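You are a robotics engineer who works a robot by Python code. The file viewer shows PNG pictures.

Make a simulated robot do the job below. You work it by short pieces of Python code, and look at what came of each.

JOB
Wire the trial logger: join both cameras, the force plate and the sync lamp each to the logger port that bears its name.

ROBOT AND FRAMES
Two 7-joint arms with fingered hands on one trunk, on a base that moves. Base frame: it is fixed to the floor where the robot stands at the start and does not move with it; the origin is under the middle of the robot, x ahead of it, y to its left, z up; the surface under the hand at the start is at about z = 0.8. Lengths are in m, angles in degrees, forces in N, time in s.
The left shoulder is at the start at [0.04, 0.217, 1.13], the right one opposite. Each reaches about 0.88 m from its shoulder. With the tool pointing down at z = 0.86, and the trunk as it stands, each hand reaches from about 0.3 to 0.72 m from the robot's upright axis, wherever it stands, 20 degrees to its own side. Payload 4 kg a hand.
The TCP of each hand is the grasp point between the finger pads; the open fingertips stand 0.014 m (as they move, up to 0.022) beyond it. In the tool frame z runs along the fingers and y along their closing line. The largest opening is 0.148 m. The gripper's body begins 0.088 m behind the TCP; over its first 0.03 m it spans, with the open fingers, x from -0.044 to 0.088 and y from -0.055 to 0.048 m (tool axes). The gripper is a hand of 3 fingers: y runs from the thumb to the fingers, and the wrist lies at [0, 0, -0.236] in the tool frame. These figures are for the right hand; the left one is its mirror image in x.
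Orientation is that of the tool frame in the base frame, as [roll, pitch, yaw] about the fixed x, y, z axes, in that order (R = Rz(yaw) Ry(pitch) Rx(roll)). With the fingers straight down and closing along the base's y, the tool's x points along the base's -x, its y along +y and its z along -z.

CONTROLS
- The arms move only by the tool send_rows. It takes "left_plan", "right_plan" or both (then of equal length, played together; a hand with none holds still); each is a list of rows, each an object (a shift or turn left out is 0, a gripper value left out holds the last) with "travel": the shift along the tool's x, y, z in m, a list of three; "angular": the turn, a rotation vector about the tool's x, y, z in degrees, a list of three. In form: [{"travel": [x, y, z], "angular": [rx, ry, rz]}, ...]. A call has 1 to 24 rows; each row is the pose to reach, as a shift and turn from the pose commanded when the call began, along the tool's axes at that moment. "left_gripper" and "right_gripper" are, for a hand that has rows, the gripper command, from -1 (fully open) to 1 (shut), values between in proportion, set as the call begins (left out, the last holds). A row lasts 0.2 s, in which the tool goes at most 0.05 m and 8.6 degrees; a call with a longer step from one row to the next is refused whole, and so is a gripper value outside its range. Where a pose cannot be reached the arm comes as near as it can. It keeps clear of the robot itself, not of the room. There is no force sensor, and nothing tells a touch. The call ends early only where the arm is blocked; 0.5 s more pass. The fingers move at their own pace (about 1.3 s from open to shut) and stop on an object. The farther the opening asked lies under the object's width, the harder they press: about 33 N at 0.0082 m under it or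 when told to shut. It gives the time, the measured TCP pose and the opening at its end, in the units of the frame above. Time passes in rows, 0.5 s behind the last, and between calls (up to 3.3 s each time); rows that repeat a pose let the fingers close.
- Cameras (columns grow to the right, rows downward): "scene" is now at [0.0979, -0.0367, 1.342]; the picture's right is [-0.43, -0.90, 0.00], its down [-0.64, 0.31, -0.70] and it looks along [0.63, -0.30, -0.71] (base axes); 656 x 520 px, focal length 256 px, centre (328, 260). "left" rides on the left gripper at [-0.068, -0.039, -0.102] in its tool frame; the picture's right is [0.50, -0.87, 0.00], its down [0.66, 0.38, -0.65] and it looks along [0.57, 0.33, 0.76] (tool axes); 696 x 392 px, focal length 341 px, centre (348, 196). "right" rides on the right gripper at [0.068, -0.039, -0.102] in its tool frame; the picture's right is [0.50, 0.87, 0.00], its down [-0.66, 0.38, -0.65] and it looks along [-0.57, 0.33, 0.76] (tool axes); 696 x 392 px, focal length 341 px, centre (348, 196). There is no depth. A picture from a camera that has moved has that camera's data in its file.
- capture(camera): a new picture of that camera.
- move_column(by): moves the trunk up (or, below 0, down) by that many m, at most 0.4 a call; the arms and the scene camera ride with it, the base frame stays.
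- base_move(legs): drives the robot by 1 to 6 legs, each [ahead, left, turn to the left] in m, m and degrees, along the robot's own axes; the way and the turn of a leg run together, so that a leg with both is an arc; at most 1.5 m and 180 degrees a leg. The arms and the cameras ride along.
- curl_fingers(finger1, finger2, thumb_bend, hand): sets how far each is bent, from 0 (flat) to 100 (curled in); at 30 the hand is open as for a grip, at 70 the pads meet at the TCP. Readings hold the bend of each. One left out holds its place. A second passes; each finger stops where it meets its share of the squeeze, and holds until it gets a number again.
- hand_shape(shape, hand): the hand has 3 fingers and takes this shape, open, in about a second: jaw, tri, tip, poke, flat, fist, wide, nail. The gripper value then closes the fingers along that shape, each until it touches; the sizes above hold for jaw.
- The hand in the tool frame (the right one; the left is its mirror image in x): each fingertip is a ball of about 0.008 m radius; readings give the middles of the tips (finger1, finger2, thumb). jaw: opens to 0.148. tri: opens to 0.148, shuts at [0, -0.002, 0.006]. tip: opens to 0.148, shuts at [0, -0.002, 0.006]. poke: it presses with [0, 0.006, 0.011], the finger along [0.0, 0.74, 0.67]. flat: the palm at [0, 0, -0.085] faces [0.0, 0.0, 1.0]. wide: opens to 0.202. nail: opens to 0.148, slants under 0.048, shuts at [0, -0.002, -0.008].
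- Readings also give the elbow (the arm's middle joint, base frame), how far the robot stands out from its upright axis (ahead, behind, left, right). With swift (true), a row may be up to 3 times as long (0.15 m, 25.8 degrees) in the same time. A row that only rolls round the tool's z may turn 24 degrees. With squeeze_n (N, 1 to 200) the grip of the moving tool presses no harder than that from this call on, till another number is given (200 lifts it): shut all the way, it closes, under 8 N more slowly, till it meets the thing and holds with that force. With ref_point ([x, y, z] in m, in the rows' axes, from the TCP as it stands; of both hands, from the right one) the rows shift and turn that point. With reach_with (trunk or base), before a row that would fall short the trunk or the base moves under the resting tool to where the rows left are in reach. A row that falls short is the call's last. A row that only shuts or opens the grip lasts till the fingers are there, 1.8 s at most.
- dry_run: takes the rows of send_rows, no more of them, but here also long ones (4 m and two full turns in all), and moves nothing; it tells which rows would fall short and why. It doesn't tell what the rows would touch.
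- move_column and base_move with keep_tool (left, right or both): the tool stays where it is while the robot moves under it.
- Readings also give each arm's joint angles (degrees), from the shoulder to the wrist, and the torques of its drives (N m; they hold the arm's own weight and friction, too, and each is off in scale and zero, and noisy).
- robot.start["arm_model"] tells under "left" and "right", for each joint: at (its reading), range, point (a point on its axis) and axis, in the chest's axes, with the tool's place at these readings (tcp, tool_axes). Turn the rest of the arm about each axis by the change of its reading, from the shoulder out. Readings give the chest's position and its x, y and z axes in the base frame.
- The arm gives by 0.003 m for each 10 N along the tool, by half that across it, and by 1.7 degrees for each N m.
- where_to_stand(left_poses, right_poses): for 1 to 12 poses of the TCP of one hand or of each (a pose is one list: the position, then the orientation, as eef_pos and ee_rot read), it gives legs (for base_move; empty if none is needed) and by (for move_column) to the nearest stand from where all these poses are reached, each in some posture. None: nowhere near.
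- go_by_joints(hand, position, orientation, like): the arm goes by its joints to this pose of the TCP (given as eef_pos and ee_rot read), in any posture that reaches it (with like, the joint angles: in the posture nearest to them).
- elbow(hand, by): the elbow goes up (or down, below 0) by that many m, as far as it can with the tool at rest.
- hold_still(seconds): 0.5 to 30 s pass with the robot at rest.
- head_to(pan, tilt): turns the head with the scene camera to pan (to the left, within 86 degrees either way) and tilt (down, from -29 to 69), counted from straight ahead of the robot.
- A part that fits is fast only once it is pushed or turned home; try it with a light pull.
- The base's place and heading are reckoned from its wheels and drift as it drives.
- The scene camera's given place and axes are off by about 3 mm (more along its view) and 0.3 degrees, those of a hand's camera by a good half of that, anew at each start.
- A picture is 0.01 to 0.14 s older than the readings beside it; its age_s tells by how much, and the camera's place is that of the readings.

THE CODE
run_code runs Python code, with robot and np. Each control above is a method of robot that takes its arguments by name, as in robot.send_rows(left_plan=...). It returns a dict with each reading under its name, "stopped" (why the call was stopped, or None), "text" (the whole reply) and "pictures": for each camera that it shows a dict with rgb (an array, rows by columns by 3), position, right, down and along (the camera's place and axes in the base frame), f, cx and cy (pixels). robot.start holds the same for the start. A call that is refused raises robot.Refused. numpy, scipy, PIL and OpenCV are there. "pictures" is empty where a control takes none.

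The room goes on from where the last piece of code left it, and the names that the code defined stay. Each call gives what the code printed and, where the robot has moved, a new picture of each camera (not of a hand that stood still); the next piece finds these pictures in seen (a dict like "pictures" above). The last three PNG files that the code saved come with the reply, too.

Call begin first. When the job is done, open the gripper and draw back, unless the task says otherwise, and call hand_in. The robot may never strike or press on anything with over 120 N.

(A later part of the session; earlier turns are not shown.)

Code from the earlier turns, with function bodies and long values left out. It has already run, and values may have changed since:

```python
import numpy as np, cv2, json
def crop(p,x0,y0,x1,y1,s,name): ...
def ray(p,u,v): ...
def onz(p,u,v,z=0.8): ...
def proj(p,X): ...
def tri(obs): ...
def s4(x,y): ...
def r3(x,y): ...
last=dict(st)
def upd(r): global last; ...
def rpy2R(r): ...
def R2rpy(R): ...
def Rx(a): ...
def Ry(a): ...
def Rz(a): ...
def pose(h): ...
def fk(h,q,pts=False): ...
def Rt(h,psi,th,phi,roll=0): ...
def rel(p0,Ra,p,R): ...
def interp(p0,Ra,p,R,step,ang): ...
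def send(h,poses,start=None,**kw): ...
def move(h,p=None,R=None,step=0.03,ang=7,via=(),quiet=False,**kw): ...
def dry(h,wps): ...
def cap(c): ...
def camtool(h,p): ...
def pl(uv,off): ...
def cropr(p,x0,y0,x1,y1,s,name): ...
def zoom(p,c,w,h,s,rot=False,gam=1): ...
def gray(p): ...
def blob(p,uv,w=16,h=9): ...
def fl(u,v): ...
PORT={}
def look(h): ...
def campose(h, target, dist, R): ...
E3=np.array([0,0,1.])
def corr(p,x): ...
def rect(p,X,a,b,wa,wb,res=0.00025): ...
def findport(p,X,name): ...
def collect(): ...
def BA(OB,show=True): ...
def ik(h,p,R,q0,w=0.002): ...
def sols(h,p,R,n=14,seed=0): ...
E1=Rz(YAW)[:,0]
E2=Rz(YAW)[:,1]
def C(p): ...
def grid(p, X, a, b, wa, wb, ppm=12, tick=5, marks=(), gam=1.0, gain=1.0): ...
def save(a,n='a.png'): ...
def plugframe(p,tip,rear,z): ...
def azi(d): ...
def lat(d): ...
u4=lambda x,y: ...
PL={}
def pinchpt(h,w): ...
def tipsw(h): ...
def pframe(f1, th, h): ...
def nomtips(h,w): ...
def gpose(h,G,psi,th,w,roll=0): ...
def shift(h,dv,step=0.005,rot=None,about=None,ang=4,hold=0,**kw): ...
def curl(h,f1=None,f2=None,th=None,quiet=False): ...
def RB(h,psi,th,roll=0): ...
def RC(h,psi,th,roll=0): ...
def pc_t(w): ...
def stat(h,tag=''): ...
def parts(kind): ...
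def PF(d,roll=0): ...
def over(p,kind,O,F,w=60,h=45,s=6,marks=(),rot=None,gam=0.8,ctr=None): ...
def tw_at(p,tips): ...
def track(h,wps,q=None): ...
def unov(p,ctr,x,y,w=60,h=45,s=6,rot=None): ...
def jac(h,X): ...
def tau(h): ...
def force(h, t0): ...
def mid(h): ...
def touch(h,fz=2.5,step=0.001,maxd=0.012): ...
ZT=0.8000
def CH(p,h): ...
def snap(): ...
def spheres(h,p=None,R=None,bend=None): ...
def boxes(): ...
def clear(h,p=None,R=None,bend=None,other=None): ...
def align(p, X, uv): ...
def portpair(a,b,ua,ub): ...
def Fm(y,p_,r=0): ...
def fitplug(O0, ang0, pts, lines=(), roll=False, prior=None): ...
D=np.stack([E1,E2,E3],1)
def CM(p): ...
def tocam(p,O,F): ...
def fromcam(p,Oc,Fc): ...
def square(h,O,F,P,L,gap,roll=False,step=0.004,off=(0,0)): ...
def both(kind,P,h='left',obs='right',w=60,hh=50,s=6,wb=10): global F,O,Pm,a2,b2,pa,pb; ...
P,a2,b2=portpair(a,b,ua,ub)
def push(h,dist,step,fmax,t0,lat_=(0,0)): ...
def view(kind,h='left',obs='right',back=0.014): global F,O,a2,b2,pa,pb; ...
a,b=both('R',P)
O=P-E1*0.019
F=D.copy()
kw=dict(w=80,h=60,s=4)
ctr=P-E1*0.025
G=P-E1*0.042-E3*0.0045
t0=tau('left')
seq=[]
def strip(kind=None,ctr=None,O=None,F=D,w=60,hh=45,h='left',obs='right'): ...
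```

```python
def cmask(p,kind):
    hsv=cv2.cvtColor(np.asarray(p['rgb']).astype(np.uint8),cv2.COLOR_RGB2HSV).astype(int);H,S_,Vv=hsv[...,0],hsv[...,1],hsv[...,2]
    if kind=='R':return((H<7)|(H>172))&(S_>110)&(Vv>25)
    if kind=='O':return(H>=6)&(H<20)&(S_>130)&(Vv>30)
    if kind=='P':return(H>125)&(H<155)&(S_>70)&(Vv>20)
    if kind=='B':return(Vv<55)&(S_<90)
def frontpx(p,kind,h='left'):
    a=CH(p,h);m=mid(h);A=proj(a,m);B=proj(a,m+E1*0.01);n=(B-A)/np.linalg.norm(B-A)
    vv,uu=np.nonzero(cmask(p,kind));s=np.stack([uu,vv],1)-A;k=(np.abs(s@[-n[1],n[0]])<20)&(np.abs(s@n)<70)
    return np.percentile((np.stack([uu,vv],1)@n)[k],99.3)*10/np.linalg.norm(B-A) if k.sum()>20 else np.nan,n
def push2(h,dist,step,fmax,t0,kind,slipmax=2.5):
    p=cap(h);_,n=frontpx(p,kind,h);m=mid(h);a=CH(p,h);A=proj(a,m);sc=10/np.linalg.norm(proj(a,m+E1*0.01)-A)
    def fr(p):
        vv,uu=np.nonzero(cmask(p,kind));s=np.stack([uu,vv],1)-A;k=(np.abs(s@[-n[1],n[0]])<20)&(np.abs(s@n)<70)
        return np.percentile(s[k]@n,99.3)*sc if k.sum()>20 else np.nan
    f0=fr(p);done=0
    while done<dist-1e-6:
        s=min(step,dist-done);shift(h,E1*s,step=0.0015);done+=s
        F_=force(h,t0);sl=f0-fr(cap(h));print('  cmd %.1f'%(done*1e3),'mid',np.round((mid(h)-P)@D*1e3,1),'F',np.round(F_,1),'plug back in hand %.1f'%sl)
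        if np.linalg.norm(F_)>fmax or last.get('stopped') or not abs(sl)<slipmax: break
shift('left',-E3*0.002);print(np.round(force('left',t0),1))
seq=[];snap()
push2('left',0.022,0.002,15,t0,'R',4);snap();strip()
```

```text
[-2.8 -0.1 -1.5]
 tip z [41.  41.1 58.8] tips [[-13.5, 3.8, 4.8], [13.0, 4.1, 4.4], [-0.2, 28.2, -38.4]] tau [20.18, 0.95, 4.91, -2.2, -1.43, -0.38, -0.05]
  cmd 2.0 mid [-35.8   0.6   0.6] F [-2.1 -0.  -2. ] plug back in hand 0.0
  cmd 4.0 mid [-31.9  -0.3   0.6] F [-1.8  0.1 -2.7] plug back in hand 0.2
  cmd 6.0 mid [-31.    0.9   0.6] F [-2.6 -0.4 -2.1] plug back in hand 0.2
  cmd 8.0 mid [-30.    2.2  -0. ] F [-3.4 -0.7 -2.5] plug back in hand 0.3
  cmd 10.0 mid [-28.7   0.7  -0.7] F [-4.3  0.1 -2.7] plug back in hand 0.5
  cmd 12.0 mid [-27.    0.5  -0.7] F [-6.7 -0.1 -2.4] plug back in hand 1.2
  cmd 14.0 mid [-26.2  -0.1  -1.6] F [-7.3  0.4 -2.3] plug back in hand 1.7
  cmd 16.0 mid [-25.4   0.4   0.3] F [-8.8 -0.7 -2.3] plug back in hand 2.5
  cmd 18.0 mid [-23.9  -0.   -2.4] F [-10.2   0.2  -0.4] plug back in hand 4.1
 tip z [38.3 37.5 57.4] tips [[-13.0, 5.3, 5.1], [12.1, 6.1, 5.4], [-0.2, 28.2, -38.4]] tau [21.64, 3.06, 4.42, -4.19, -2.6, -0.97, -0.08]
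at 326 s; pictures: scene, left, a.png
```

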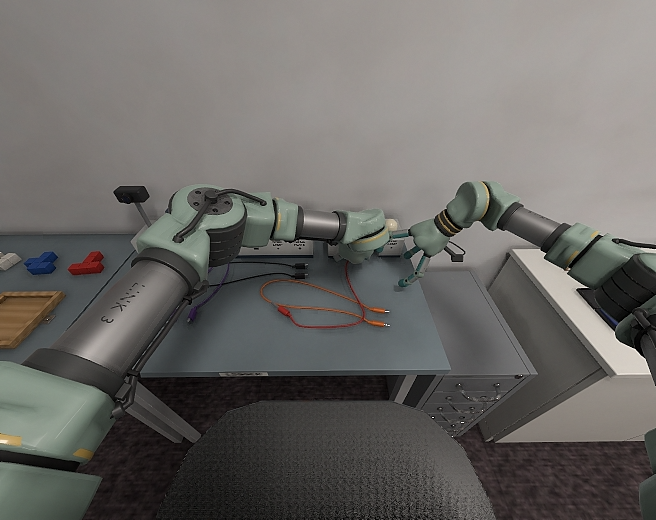

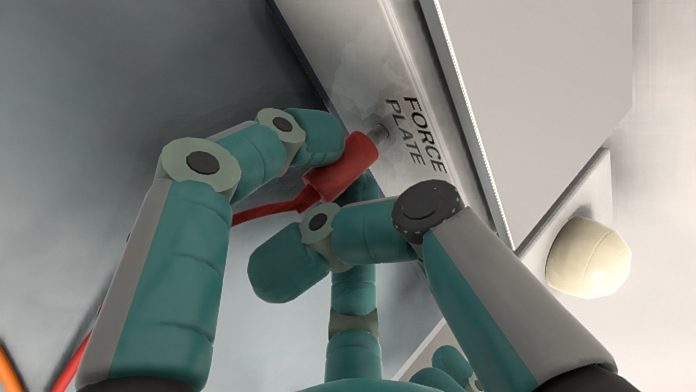

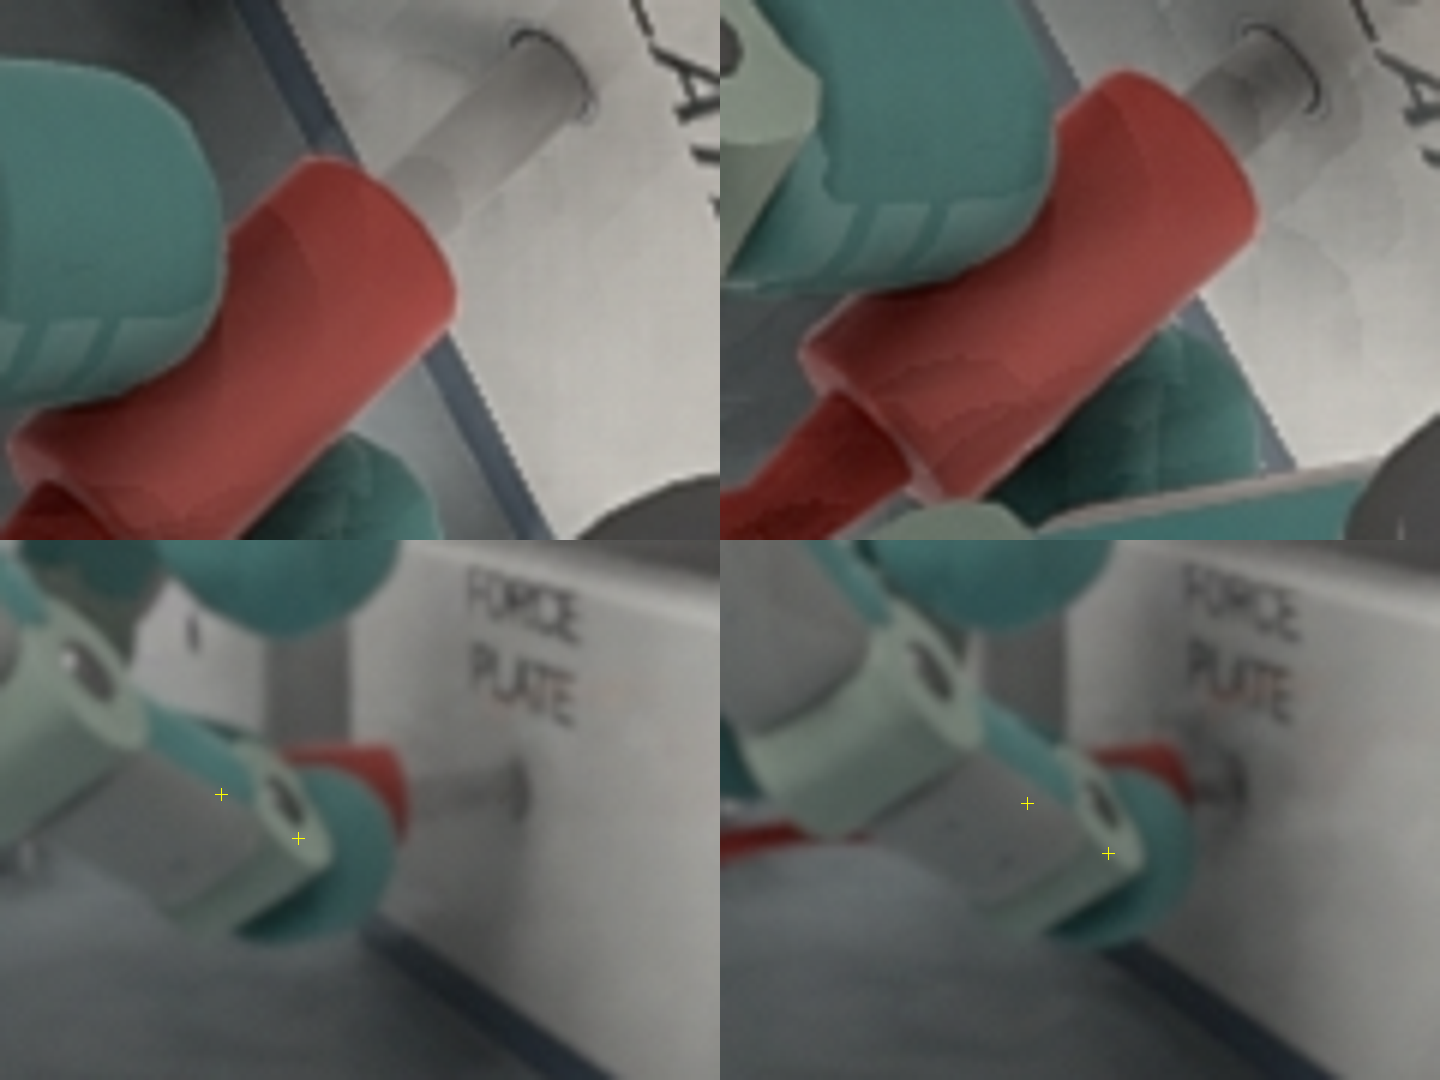

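```python
shift('left',-E1*0.005,step=0.002)
curl('left',61,61,None);curl('left',61,61,None)
seq=[]
G=P-E1*0.054-E3*0.006
shift('left',G-mid('left'),step=0.003,squeeze_n=15);snap()
t0=tau('left')
curl('left',69,69,None);snap();print((mid('left')-P)@D*1e3,np.round(force('left',t0),1))
strip('R',ctr=P-E1*0.03,O=P-E1*0.01,w=70,hh=50)
```

```text
bend [61.0, 60.0, 100.0] tips [[-21.8, 11.9, 5.6], [23.2, 13.3, 6.0], [-0.2, 28.2, -38.4]]
bend [61.0, 61.0, 100.0] tips [[-20.4, 11.8, 5.9], [21.3, 11.6, 5.5], [-0.2, 28.2, -38.4]]
 tip z [34.2 34.5 57.8] tips [[-20.4, 11.8, 5.9], [21.3, 11.6, 5.5], [-0.2, 28.2, -38.4]] tau [18.83, 0.93, 5.03, -0.63, -0.61, 0.01, -0.08]
bend [67.0, 67.0, 100.0] tips [[-11.9, 6.9, 7.1], [11.2, 6.2, 7.0], [-0.2, 28.2, -38.4]]
 tip z [36.2 36.6 57.6] tips [[-11.9, 6.9, 7.1], [11.2, 6.2, 7.0], [-0.2, 28.2, -38.4]] tau [19.39, 0.45, 5.47, -0.94, -0.72, -0.11, 0.04]
[-49.6001   0.9671  -3.9598] [-0.   0.5 -0.9]
at 332 s; pictures: scene, left, a.png
```

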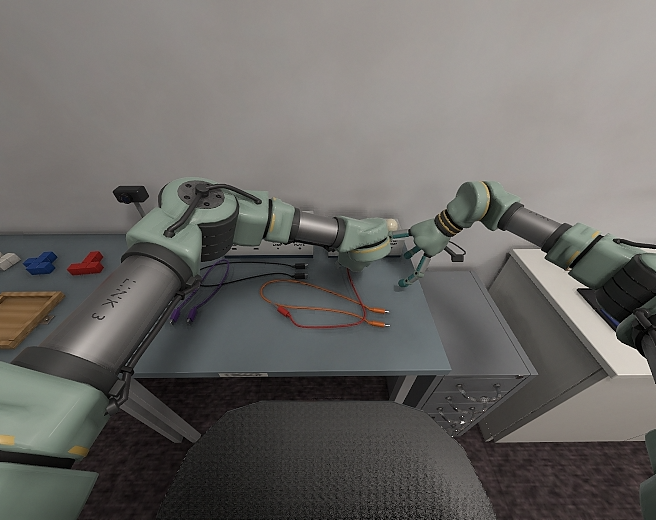

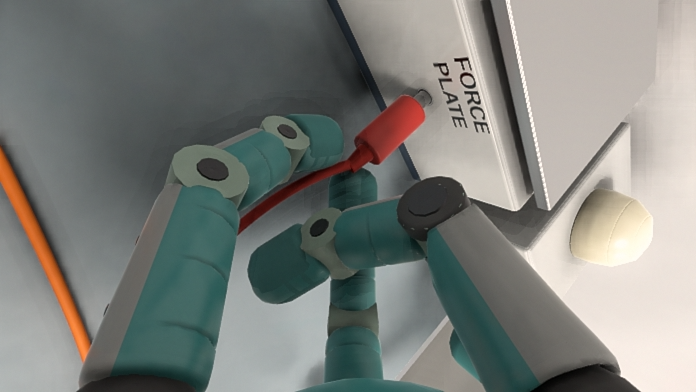

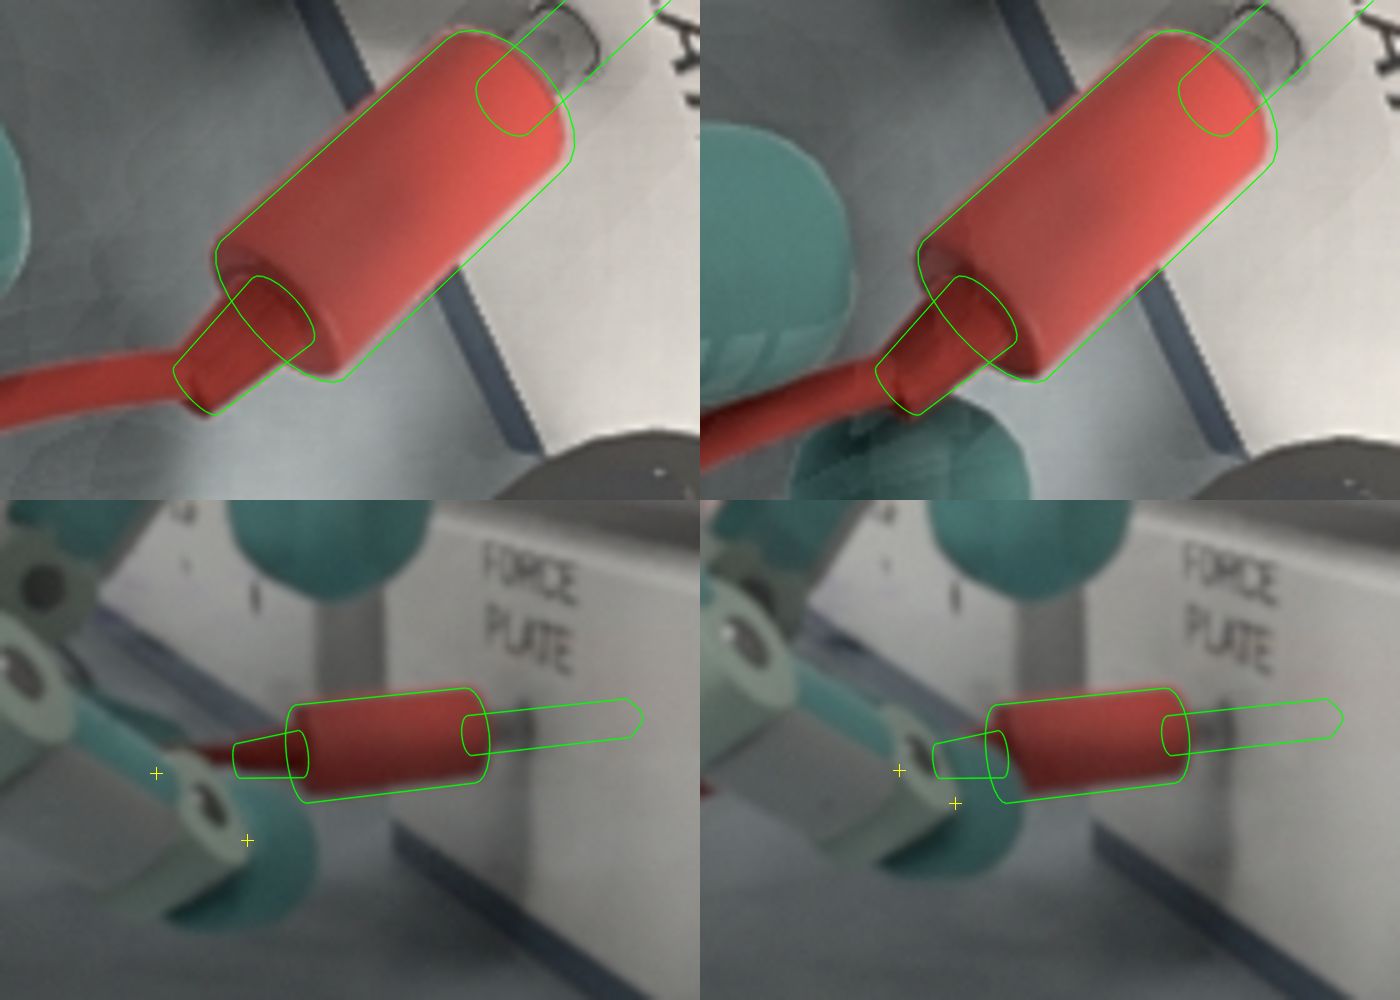

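```python
def gap(kind,c,up=0.0):
    # distance (mm) from the body's front edge to the port, from camera c
    p=cap(c);a=CH(p,c);A=proj(a,P);B=proj(a,P-E1*0.01);n=(A-B)/np.linalg.norm(A-B);sc=10/np.linalg.norm(A-B)
    vv,uu=np.nonzero(cmask(p,kind));s=np.stack([uu+.5,vv+.5],1)-A;k=(np.abs(s@[-n[1],n[0]])*sc<11)&(s@n*sc>-50)&(s@n*sc<12)
    if k.sum()<15: return np.nan
    ref=((proj(a,parts('U' if kind in 'PB' else kind)[0]@D.T+P)-A)@n).max()
    return (ref-np.sort(s[k]@n)[-4])*sc
def push3(h,obs,dist,step,fmax,t0,kind):
    done=0
    while done<dist-1e-6:
        s=min(step,dist-done);shift(h,E1*s,step=0.0015);done+=s
        F_=force(h,t0);print('  cmd %.1f'%(done*1e3),'mid',np.round((mid(h)-P)@D*1e3,1),'F',np.round(F_,1),'gap %.1f %.1f'%(gap(kind,h),gap(kind,obs)))
        if np.linalg.norm(F_)>fmax or last.get('stopped'): break
shift('left',E3*0.0035+E1*0.002-E2*0.0005);t0=tau('left')
seq=[];snap();print(gap('R','left'),gap('R','right'))
push3('left','right',0.020,0.002,16,t0,'R');snap();strip('R',ctr=P-E1*0.022,O=P,w=70,hh=50)
```

```text
tip z [38.8 41.9 61.9] tips [[-11.9, 6.9, 7.1], [9.2, 5.0, 4.5], [-0.3, 27.8, -40.2]] tau [21.1, 1.87, 5.59, -1.67, -1.34, -0.14, -0.03]
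9.314044049373578 10.492911508809117
  cmd 2.0 mid [-46.4   2.4  -2.3] F [1.5 0.3 2.9] gap 11.5 10.5
  cmd 4.0 mid [-43.9   0.7  -0.7] F [1.7 0.1 4.8] gap 10.6 10.4
  cmd 6.0 mid [-41.4   0.3   0.3] F [-2.9  3.   1.1] gap 9.3 9.9
  cmd 8.0 mid [-43.2  -0.4  -0. ] F [-4.3  1.4  1.6] gap 10.2 10.0
  cmd 10.0 mid [-41.8  -1.   -0.5] F [-9.4  2.3  1.3] gap 9.2 7.9
  cmd 12.0 mid [-41.5  -0.4  -0.3] F [-7.7  1.   2.2] gap 9.5 7.4
  cmd 14.0 mid [-37.5  -0.9  -0.3] F [-8.3  0.9  2.2] gap -4.7 5.1
  cmd 16.0 mid [-35.9  -0.3  -0.7] F [-9.3  0.6  3.9] gap -5.4 1.8
  cmd 18.0 mid [-32.   -0.4  -0.9] F [-8.6  0.7  3. ] gap -3.8 0.5
  cmd 20.0 mid [-32.8  -0.2  -0.1] F [-8.2  0.6  1.7] gap -1.0 -0.3
 tip z [39.6 40.8 64.8] tips [[-9.9, 5.7, 7.2], [9.4, 5.5, 5.8], [0.1, 27.5, -43.2]] tau [22.45, 3.11, 5.05, -4.33, -2.53, -0.74, 0.06]
at 342 s; pictures: scene, left, a.png
```

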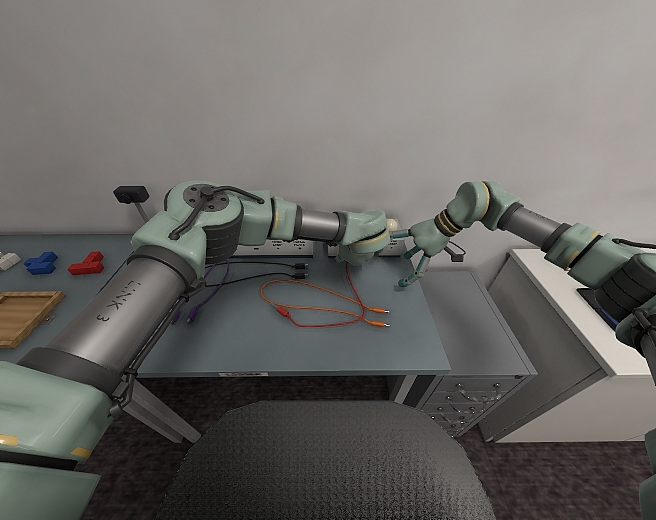

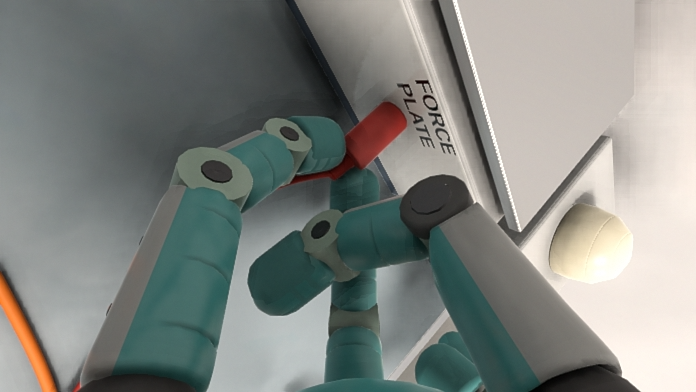

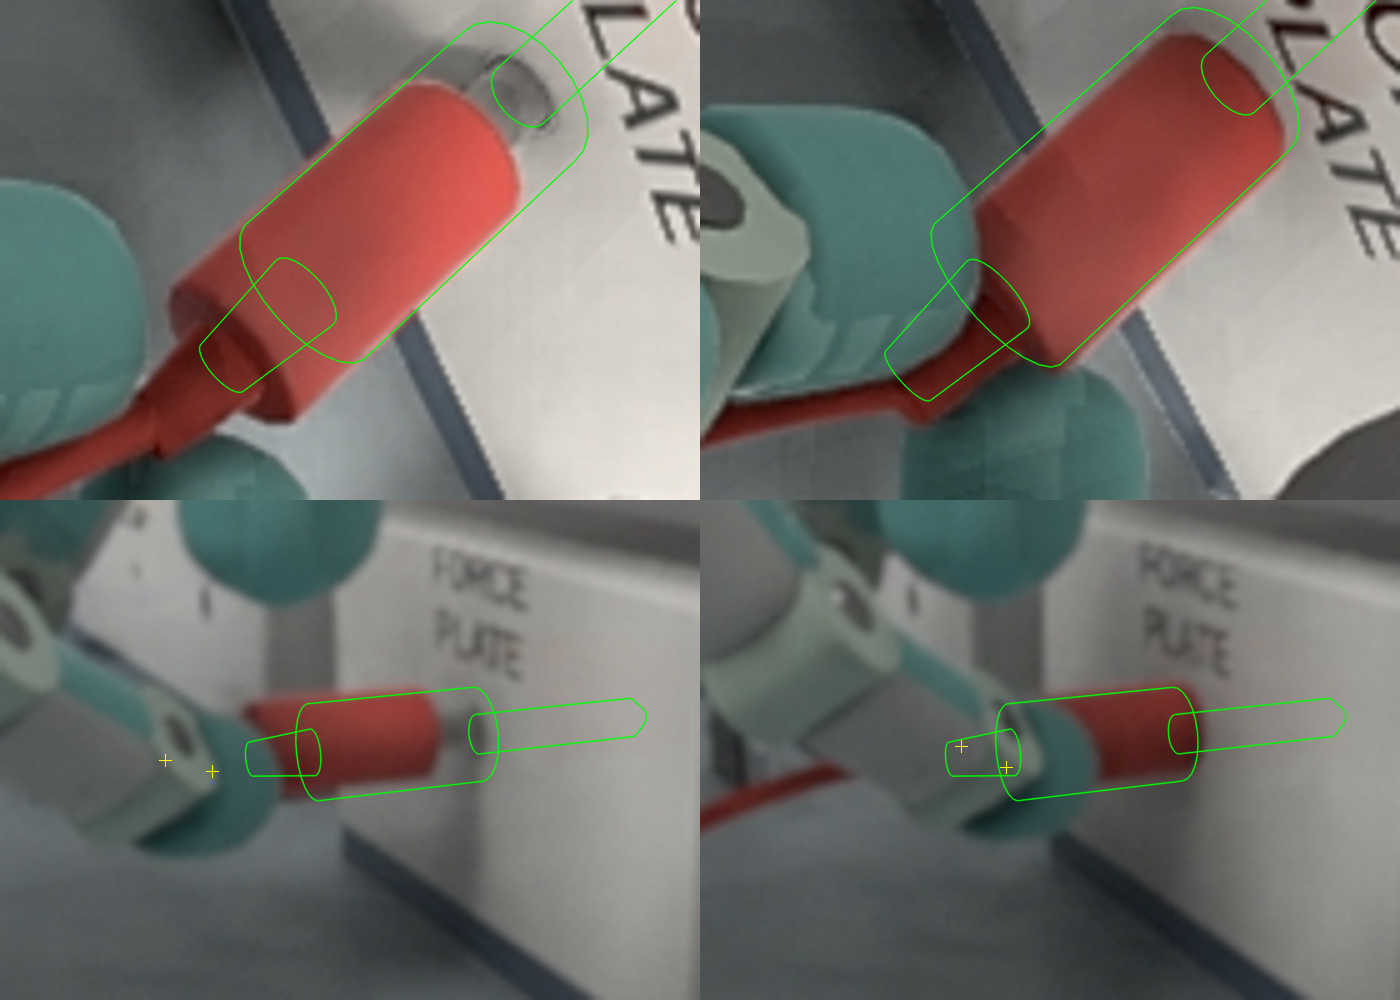

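```python
seq=[]
push3('left','right',0.0045,0.0015,15,t0,'R');snap()
shift('left',-E1*0.010,step=0.002)
curl('left',62,62,None)
shift('left',-E1*0.015+E3*0.008,step=0.004);snap();strip('R',ctr=P-E1*0.018,O=P,w=70,hh=50)
```

```text
cmd 1.5 mid [-32.9  -0.1  -0.6] F [-10.7   0.8   2.8] gap -3.4 -0.5
  cmd 3.0 mid [-32.4  -0.6   0.2] F [-13.    0.4   3. ] gap -4.6 -0.6
  cmd 4.5 mid [-32.5  -0.4   0.8] F [-16.6   0.9   2. ] gap -5.4 -0.5
 tip z [40.6 41.7 65.2] tips [[-10.4, 5.8, 6.1], [10.0, 5.8, 4.7], [0.7, 27.1, -42.8]] tau [24.26, 6.22, 4.78, -6.67, -4.01, -1.36, -0.03]
bend [62.0, 62.0, 100.0] tips [[-19.8, 11.1, 5.7], [19.6, 10.8, 6.3], [0.1, 27.1, -40.9]]
 tip z [46.8 46.6 69.2] tips [[-19.8, 11.1, 5.7], [19.6, 10.8, 6.3], [0.3, 29.0, -38.2]] tau [19.34, 1.23, 5.34, -0.9, -0.61, -0.02, 0.03]
at 349 s; pictures: scene, left, a.png
```

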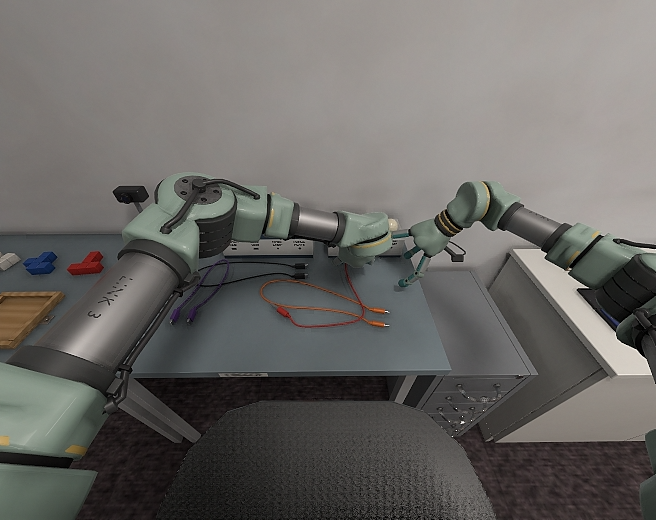

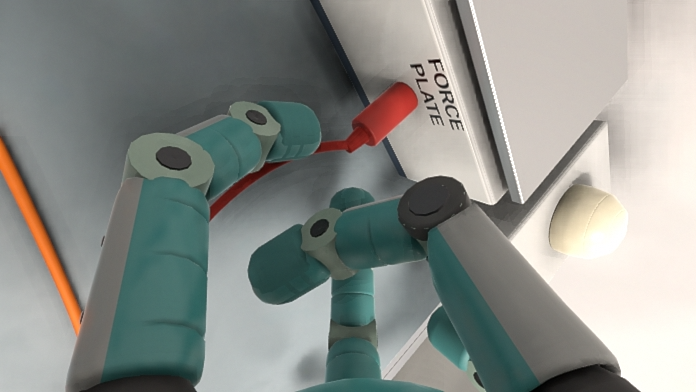

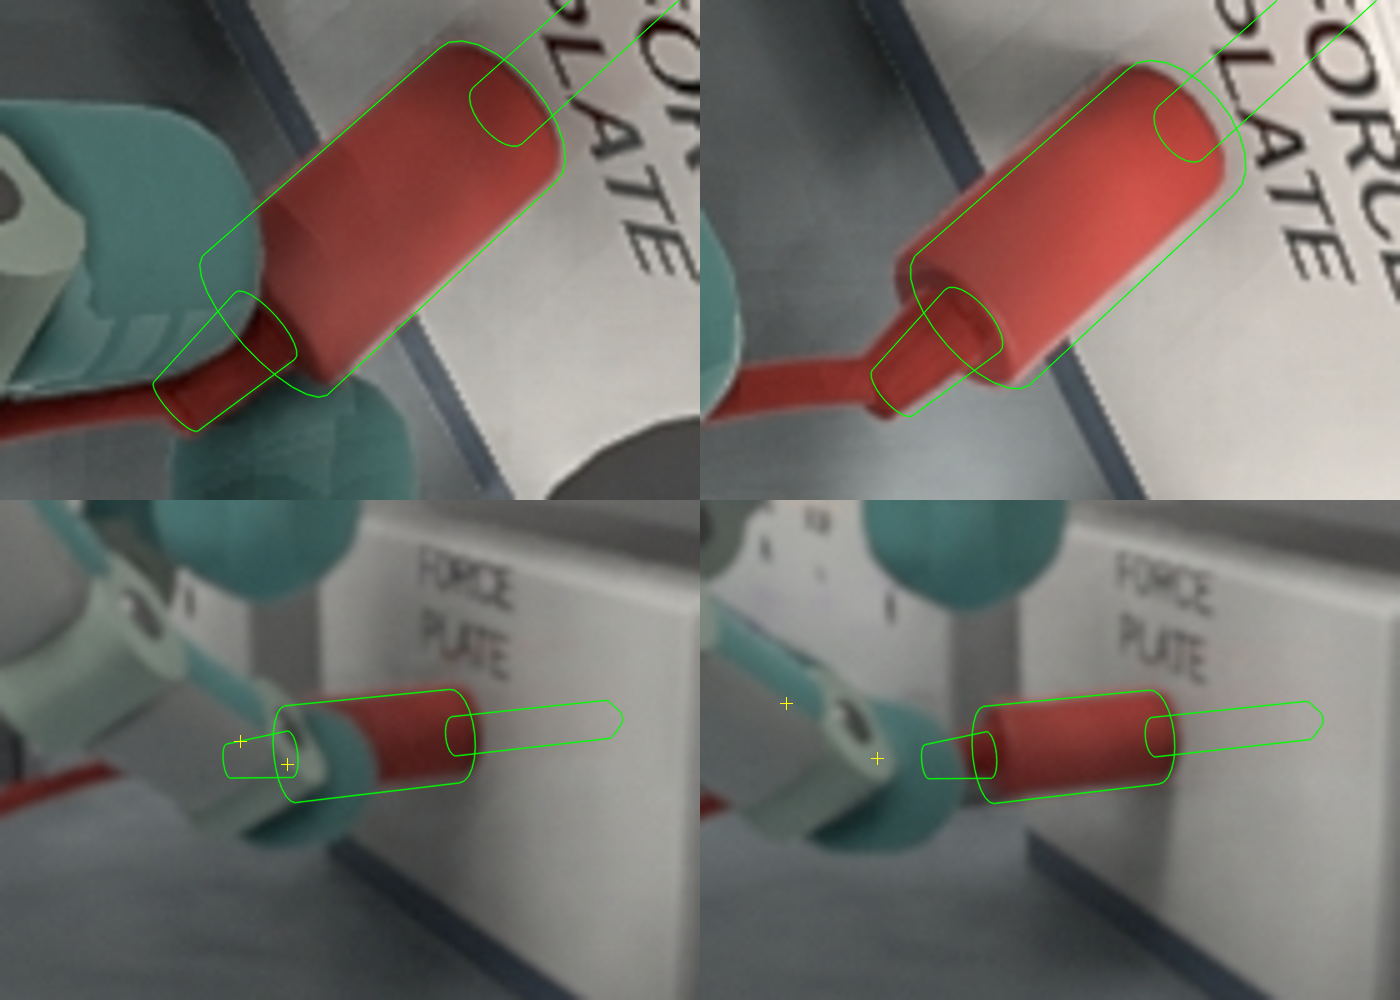

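```python
PORT['FP']=P.copy();PORT['SL']=PORT['SL']+[0.002,0,0]
shift('left',-E1*0.03+E3*0.05,step=0.01)
r=move('right',[0.44,-0.66,0.87],Rt('right',80,33,178),via=[(pose('right')[0]-E1*0.03-E2*0.03+E3*0.05,pose('right')[1])],step=0.02)
T,d=PL['O2'];print(T,azi(d))
R=RC('left',azi(d),45);G=T-d*0.035;G[2]=0.865;c=np.mean(last['left_fingertips'][:2],0)
print(clear('left',G-R@c,R))
r=move('left',G-R@c,R,via=[(np.array([0.52,-0.45,0.90]),RC('left',-45,45))],step=0.02)
a,b=both('O',P);O=T-d*0.0135;O[2]=ZT+0.0055
save(np.hstack([over(a,'O',O,PF(d)),over(b,'O',O,PF(d))]))
```

```text
right at [ 0.4401 -0.6588  0.8719] err mm [0.1 1.2 1.9] deg [-0.1 -0.  -0.2] q [76.8, 67.4, -78.5, 101.7, -93.1, 80.7, 47.3]
[ 0.4198 -0.5145  0.8087] -101.95180557983186
{'desk': 52, 'FP': 163, 'other': 108}
left at [ 0.4283 -0.4841  0.8767] err mm [-0.6  0.2 -0.3] deg [0.  0.  0.2] q [93.7, 18.7, -106.4, 97.9, -70.9, 40.7, -50.7]
at 358 s; pictures: scene, right, left, a.png
```

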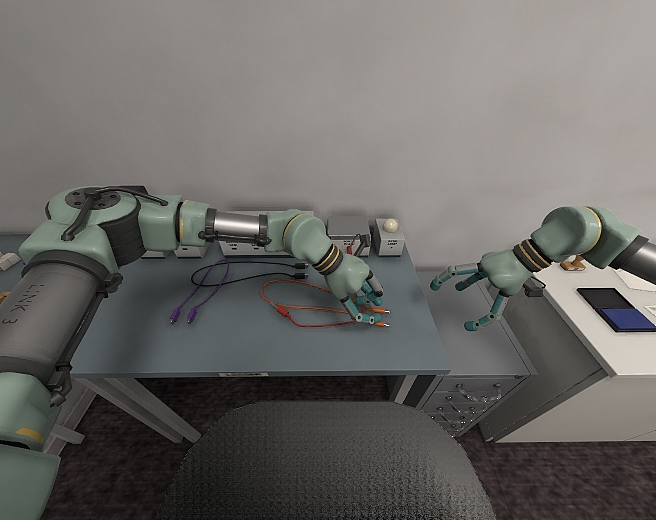

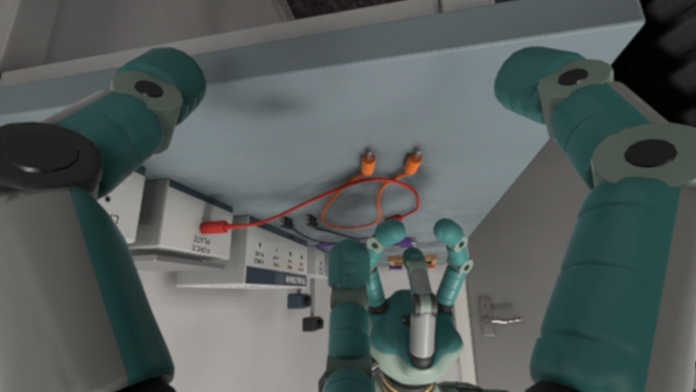

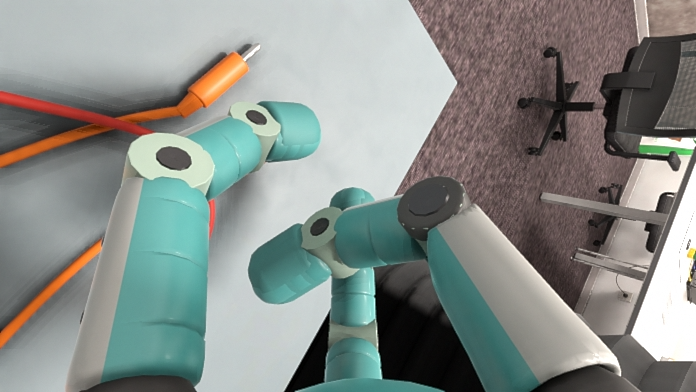

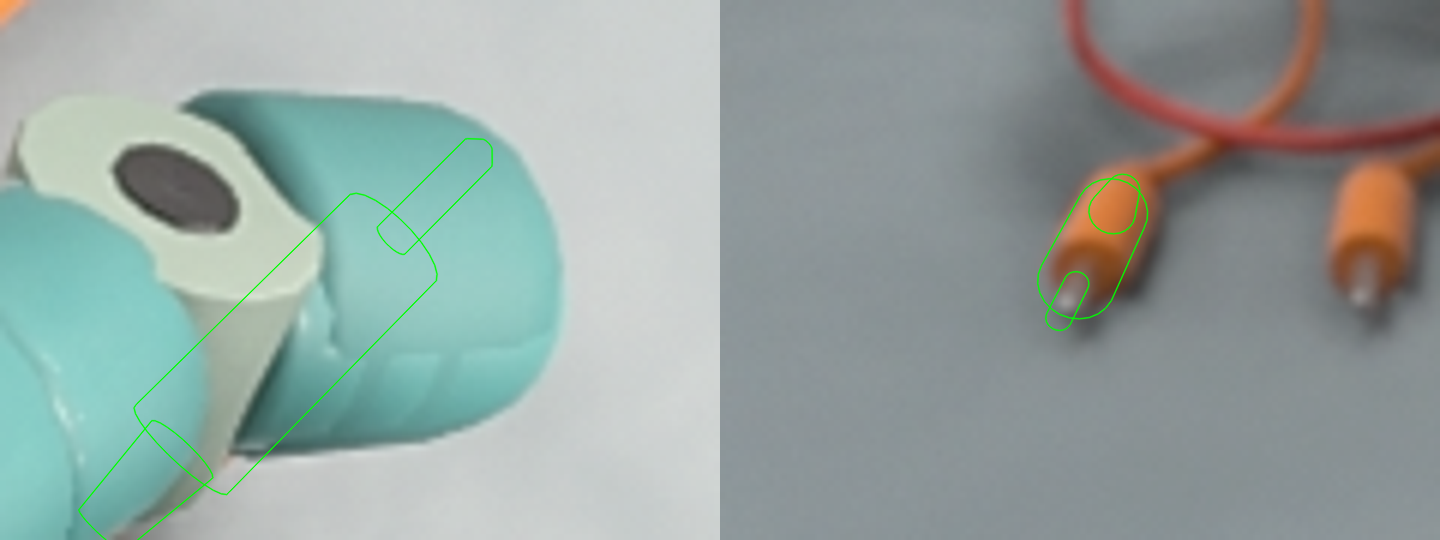

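```python
curl('left',64,64,None)
G=O-d*0.03;G[2]=ZT+0.024
shift('left',G-mid('left'),step=0.01)
r=move('right',[0.43,-0.625,0.85],Rt('right',82,35,178),step=0.02)
a,b=both('O',P)
save(np.hstack([over(a,'O',O,PF(d)),over(b,'O',O,PF(d),marks=tipsw('left')[:2])]));print(clear('right'))
```

```text
bend [64.0, 64.0, 100.0] tips [[-17.2, 10.3, 5.9], [16.6, 10.0, 6.2], [0.3, 29.0, -38.2]]
right at [ 0.4315 -0.6258  0.8497] err mm [ 1.5 -0.8 -0.3] deg [-0.  -0.  -0.1] q [72.7, 66.2, -78.2, 105.5, -92.8, 74.9, 50.5]
{'desk': 13, 'SL': 176, 'other': 87}
at 362 s; pictures: scene, right, left, a.png
```

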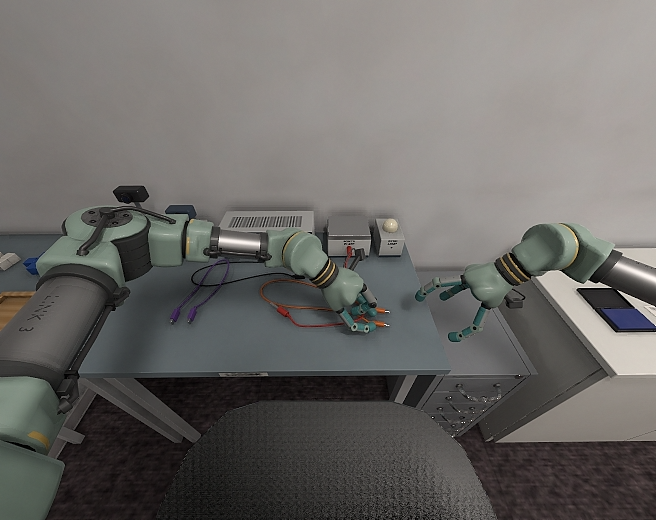

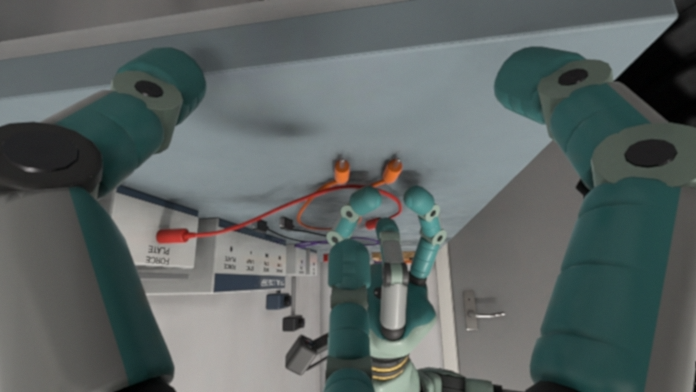

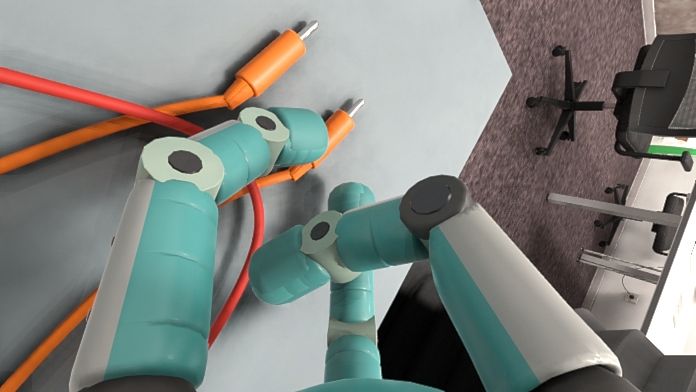

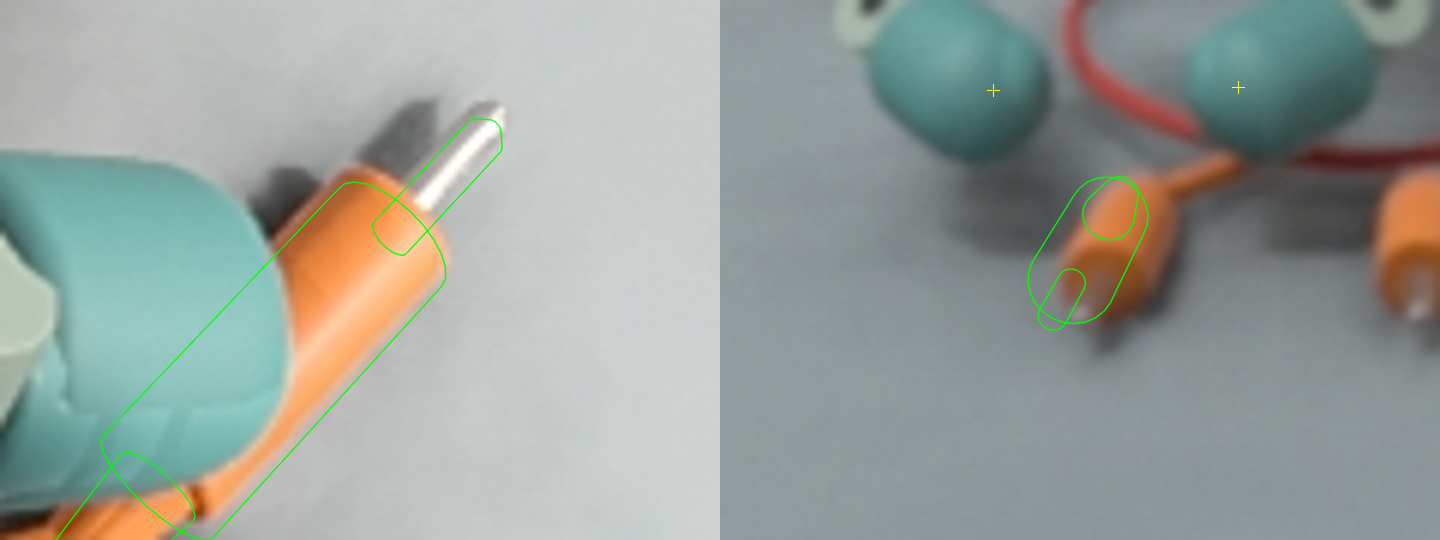

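```python
ctr=O-d*0.004
A,ra=tri([unov(a,ctr,495,115),unov(b,ctr,361,313)]);print(A,ra,(A-O)@PF(d)*1e3)
O=A-d*0.0125
G=O-d*0.0195;dv=G-mid('left');dv[2]=0
shift('left',dv+[0,0,-0.008],step=0.004,squeeze_n=20)
t0=tau('left');shift('left',[0,0,O[2]+0.0045-mid('left')[2]],step=0.003)
for i in range(5):
    F_=force('left',t0);print(np.round((tipsw('left')[:2,2]-O[2])*1e3,1),np.round(F_,1))
    if F_[2]>5:break
    shift('left',[0,0,-0.0015])
seq=[];snap()
curl('left',76,76,None);snap();print(np.round(force('left',t0),1))
upd(robot.hold_still(seconds=1));snap();print(np.round(force('left',t0),1))
strip(ctr=O-d*0.008)
```

```text
[ 0.4224 -0.5147  0.8067] [array([-1.7, -1.7]), array([1.5, 0.7])] [12.9854  2.546   1.204 ]
[5.3 5.4] [0.3 0.5 0.7]
[2.6 2.7] [ 0.4 -0.3 -0.4]
[2.3 2.4] [0.4 0.8 1.4]
[3.2 2.5] [1.3 0.2 2.1]
[1.9 2.2] [ 0.7 -0.7  3.6]
 tip z [ 9.7  8.9 25.4] tips [[-17.0, 9.1, 4.0], [16.0, 9.4, 4.9], [0.3, 29.0, -38.2]] tau [15.15, 1.06, 3.11, 0.18, -0.38, 0.34, -0.07]
bend [68.0, 69.0, 100.0] tips [[-11.9, 5.4, 4.2], [10.5, 4.7, 4.3], [0.2, 27.6, -41.1]]
 tip z [ 8.8  9.2 25.3] tips [[-11.9, 5.4, 4.2], [10.5, 4.7, 4.3], [0.2, 27.6, -41.1]] tau [17.99, -0.04, 5.04, 1.05, 0.08, -0.16, -0.05]
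[0.5 0.1 2. ]
 tip z [ 8.8  9.2 25.3] tips [[-11.9, 5.4, 4.2], [10.5, 4.7, 4.3], [0.2, 27.6, -41.1]] tau [17.78, 0.38, 5.33, 0.38, -0.03, -0.11, 0.01]
[-0.2 -1.1  1.3]
at 369 s; pictures: scene, left, a.png
```

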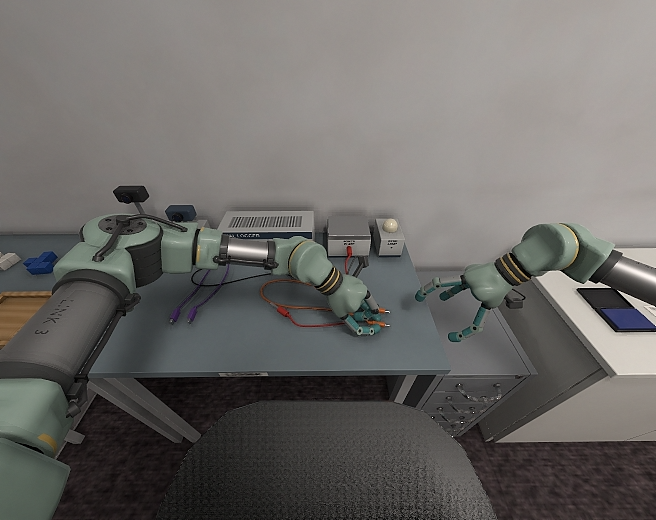

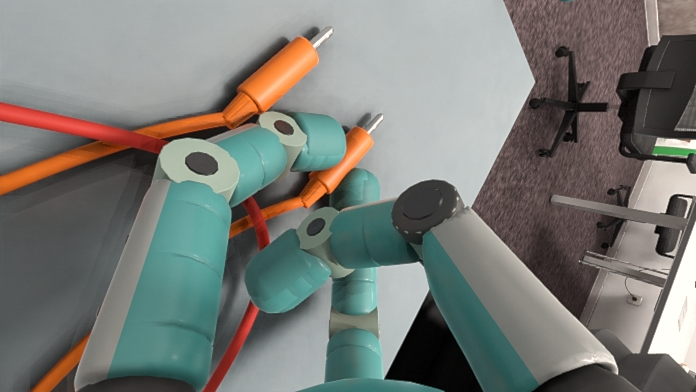

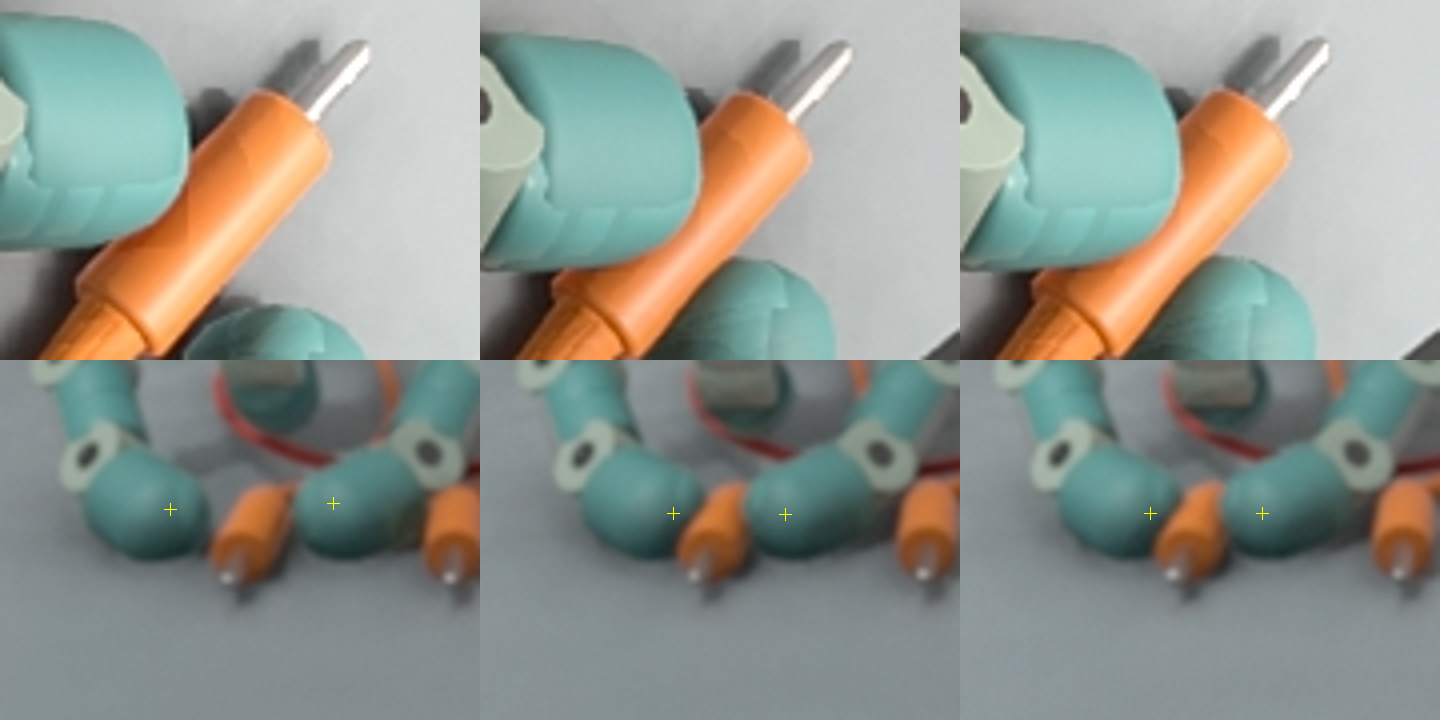

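```python
seq=[]
shift('left',[0,0,0.008],step=0.004);snap()
shift('left',[0,0,0.012],step=0.004);snap()
upd(robot.hold_still(seconds=3));snap()
strip(ctr=O-d*0.008+E3*0.014)
```

```text
tip z [17.3 20.6 34.7] tips [[-10.8, 4.7, 4.1], [9.0, 1.2, 2.9], [-0.3, 26.7, -42.3]] tau [18.2, 0.49, 6.22, 0.91, 0.25, -0.2, -0.03]
 tip z [27.2 31.1 45.5] tips [[-11.1, 5.3, 4.7], [7.7, 1.5, 3.0], [-0.3, 26.7, -42.3]] tau [18.07, 0.03, 6.47, 0.97, 0.24, -0.22, -0.04]
 tip z [27.2 31.1 45.5] tips [[-11.1, 5.3, 4.7], [7.7, 1.5, 3.0], [-0.3, 26.7, -42.3]] tau [18.06, -0.06, 6.49, 0.39, 0.2, -0.21, -0.01]
at 374 s; pictures: scene, left, a.png
```

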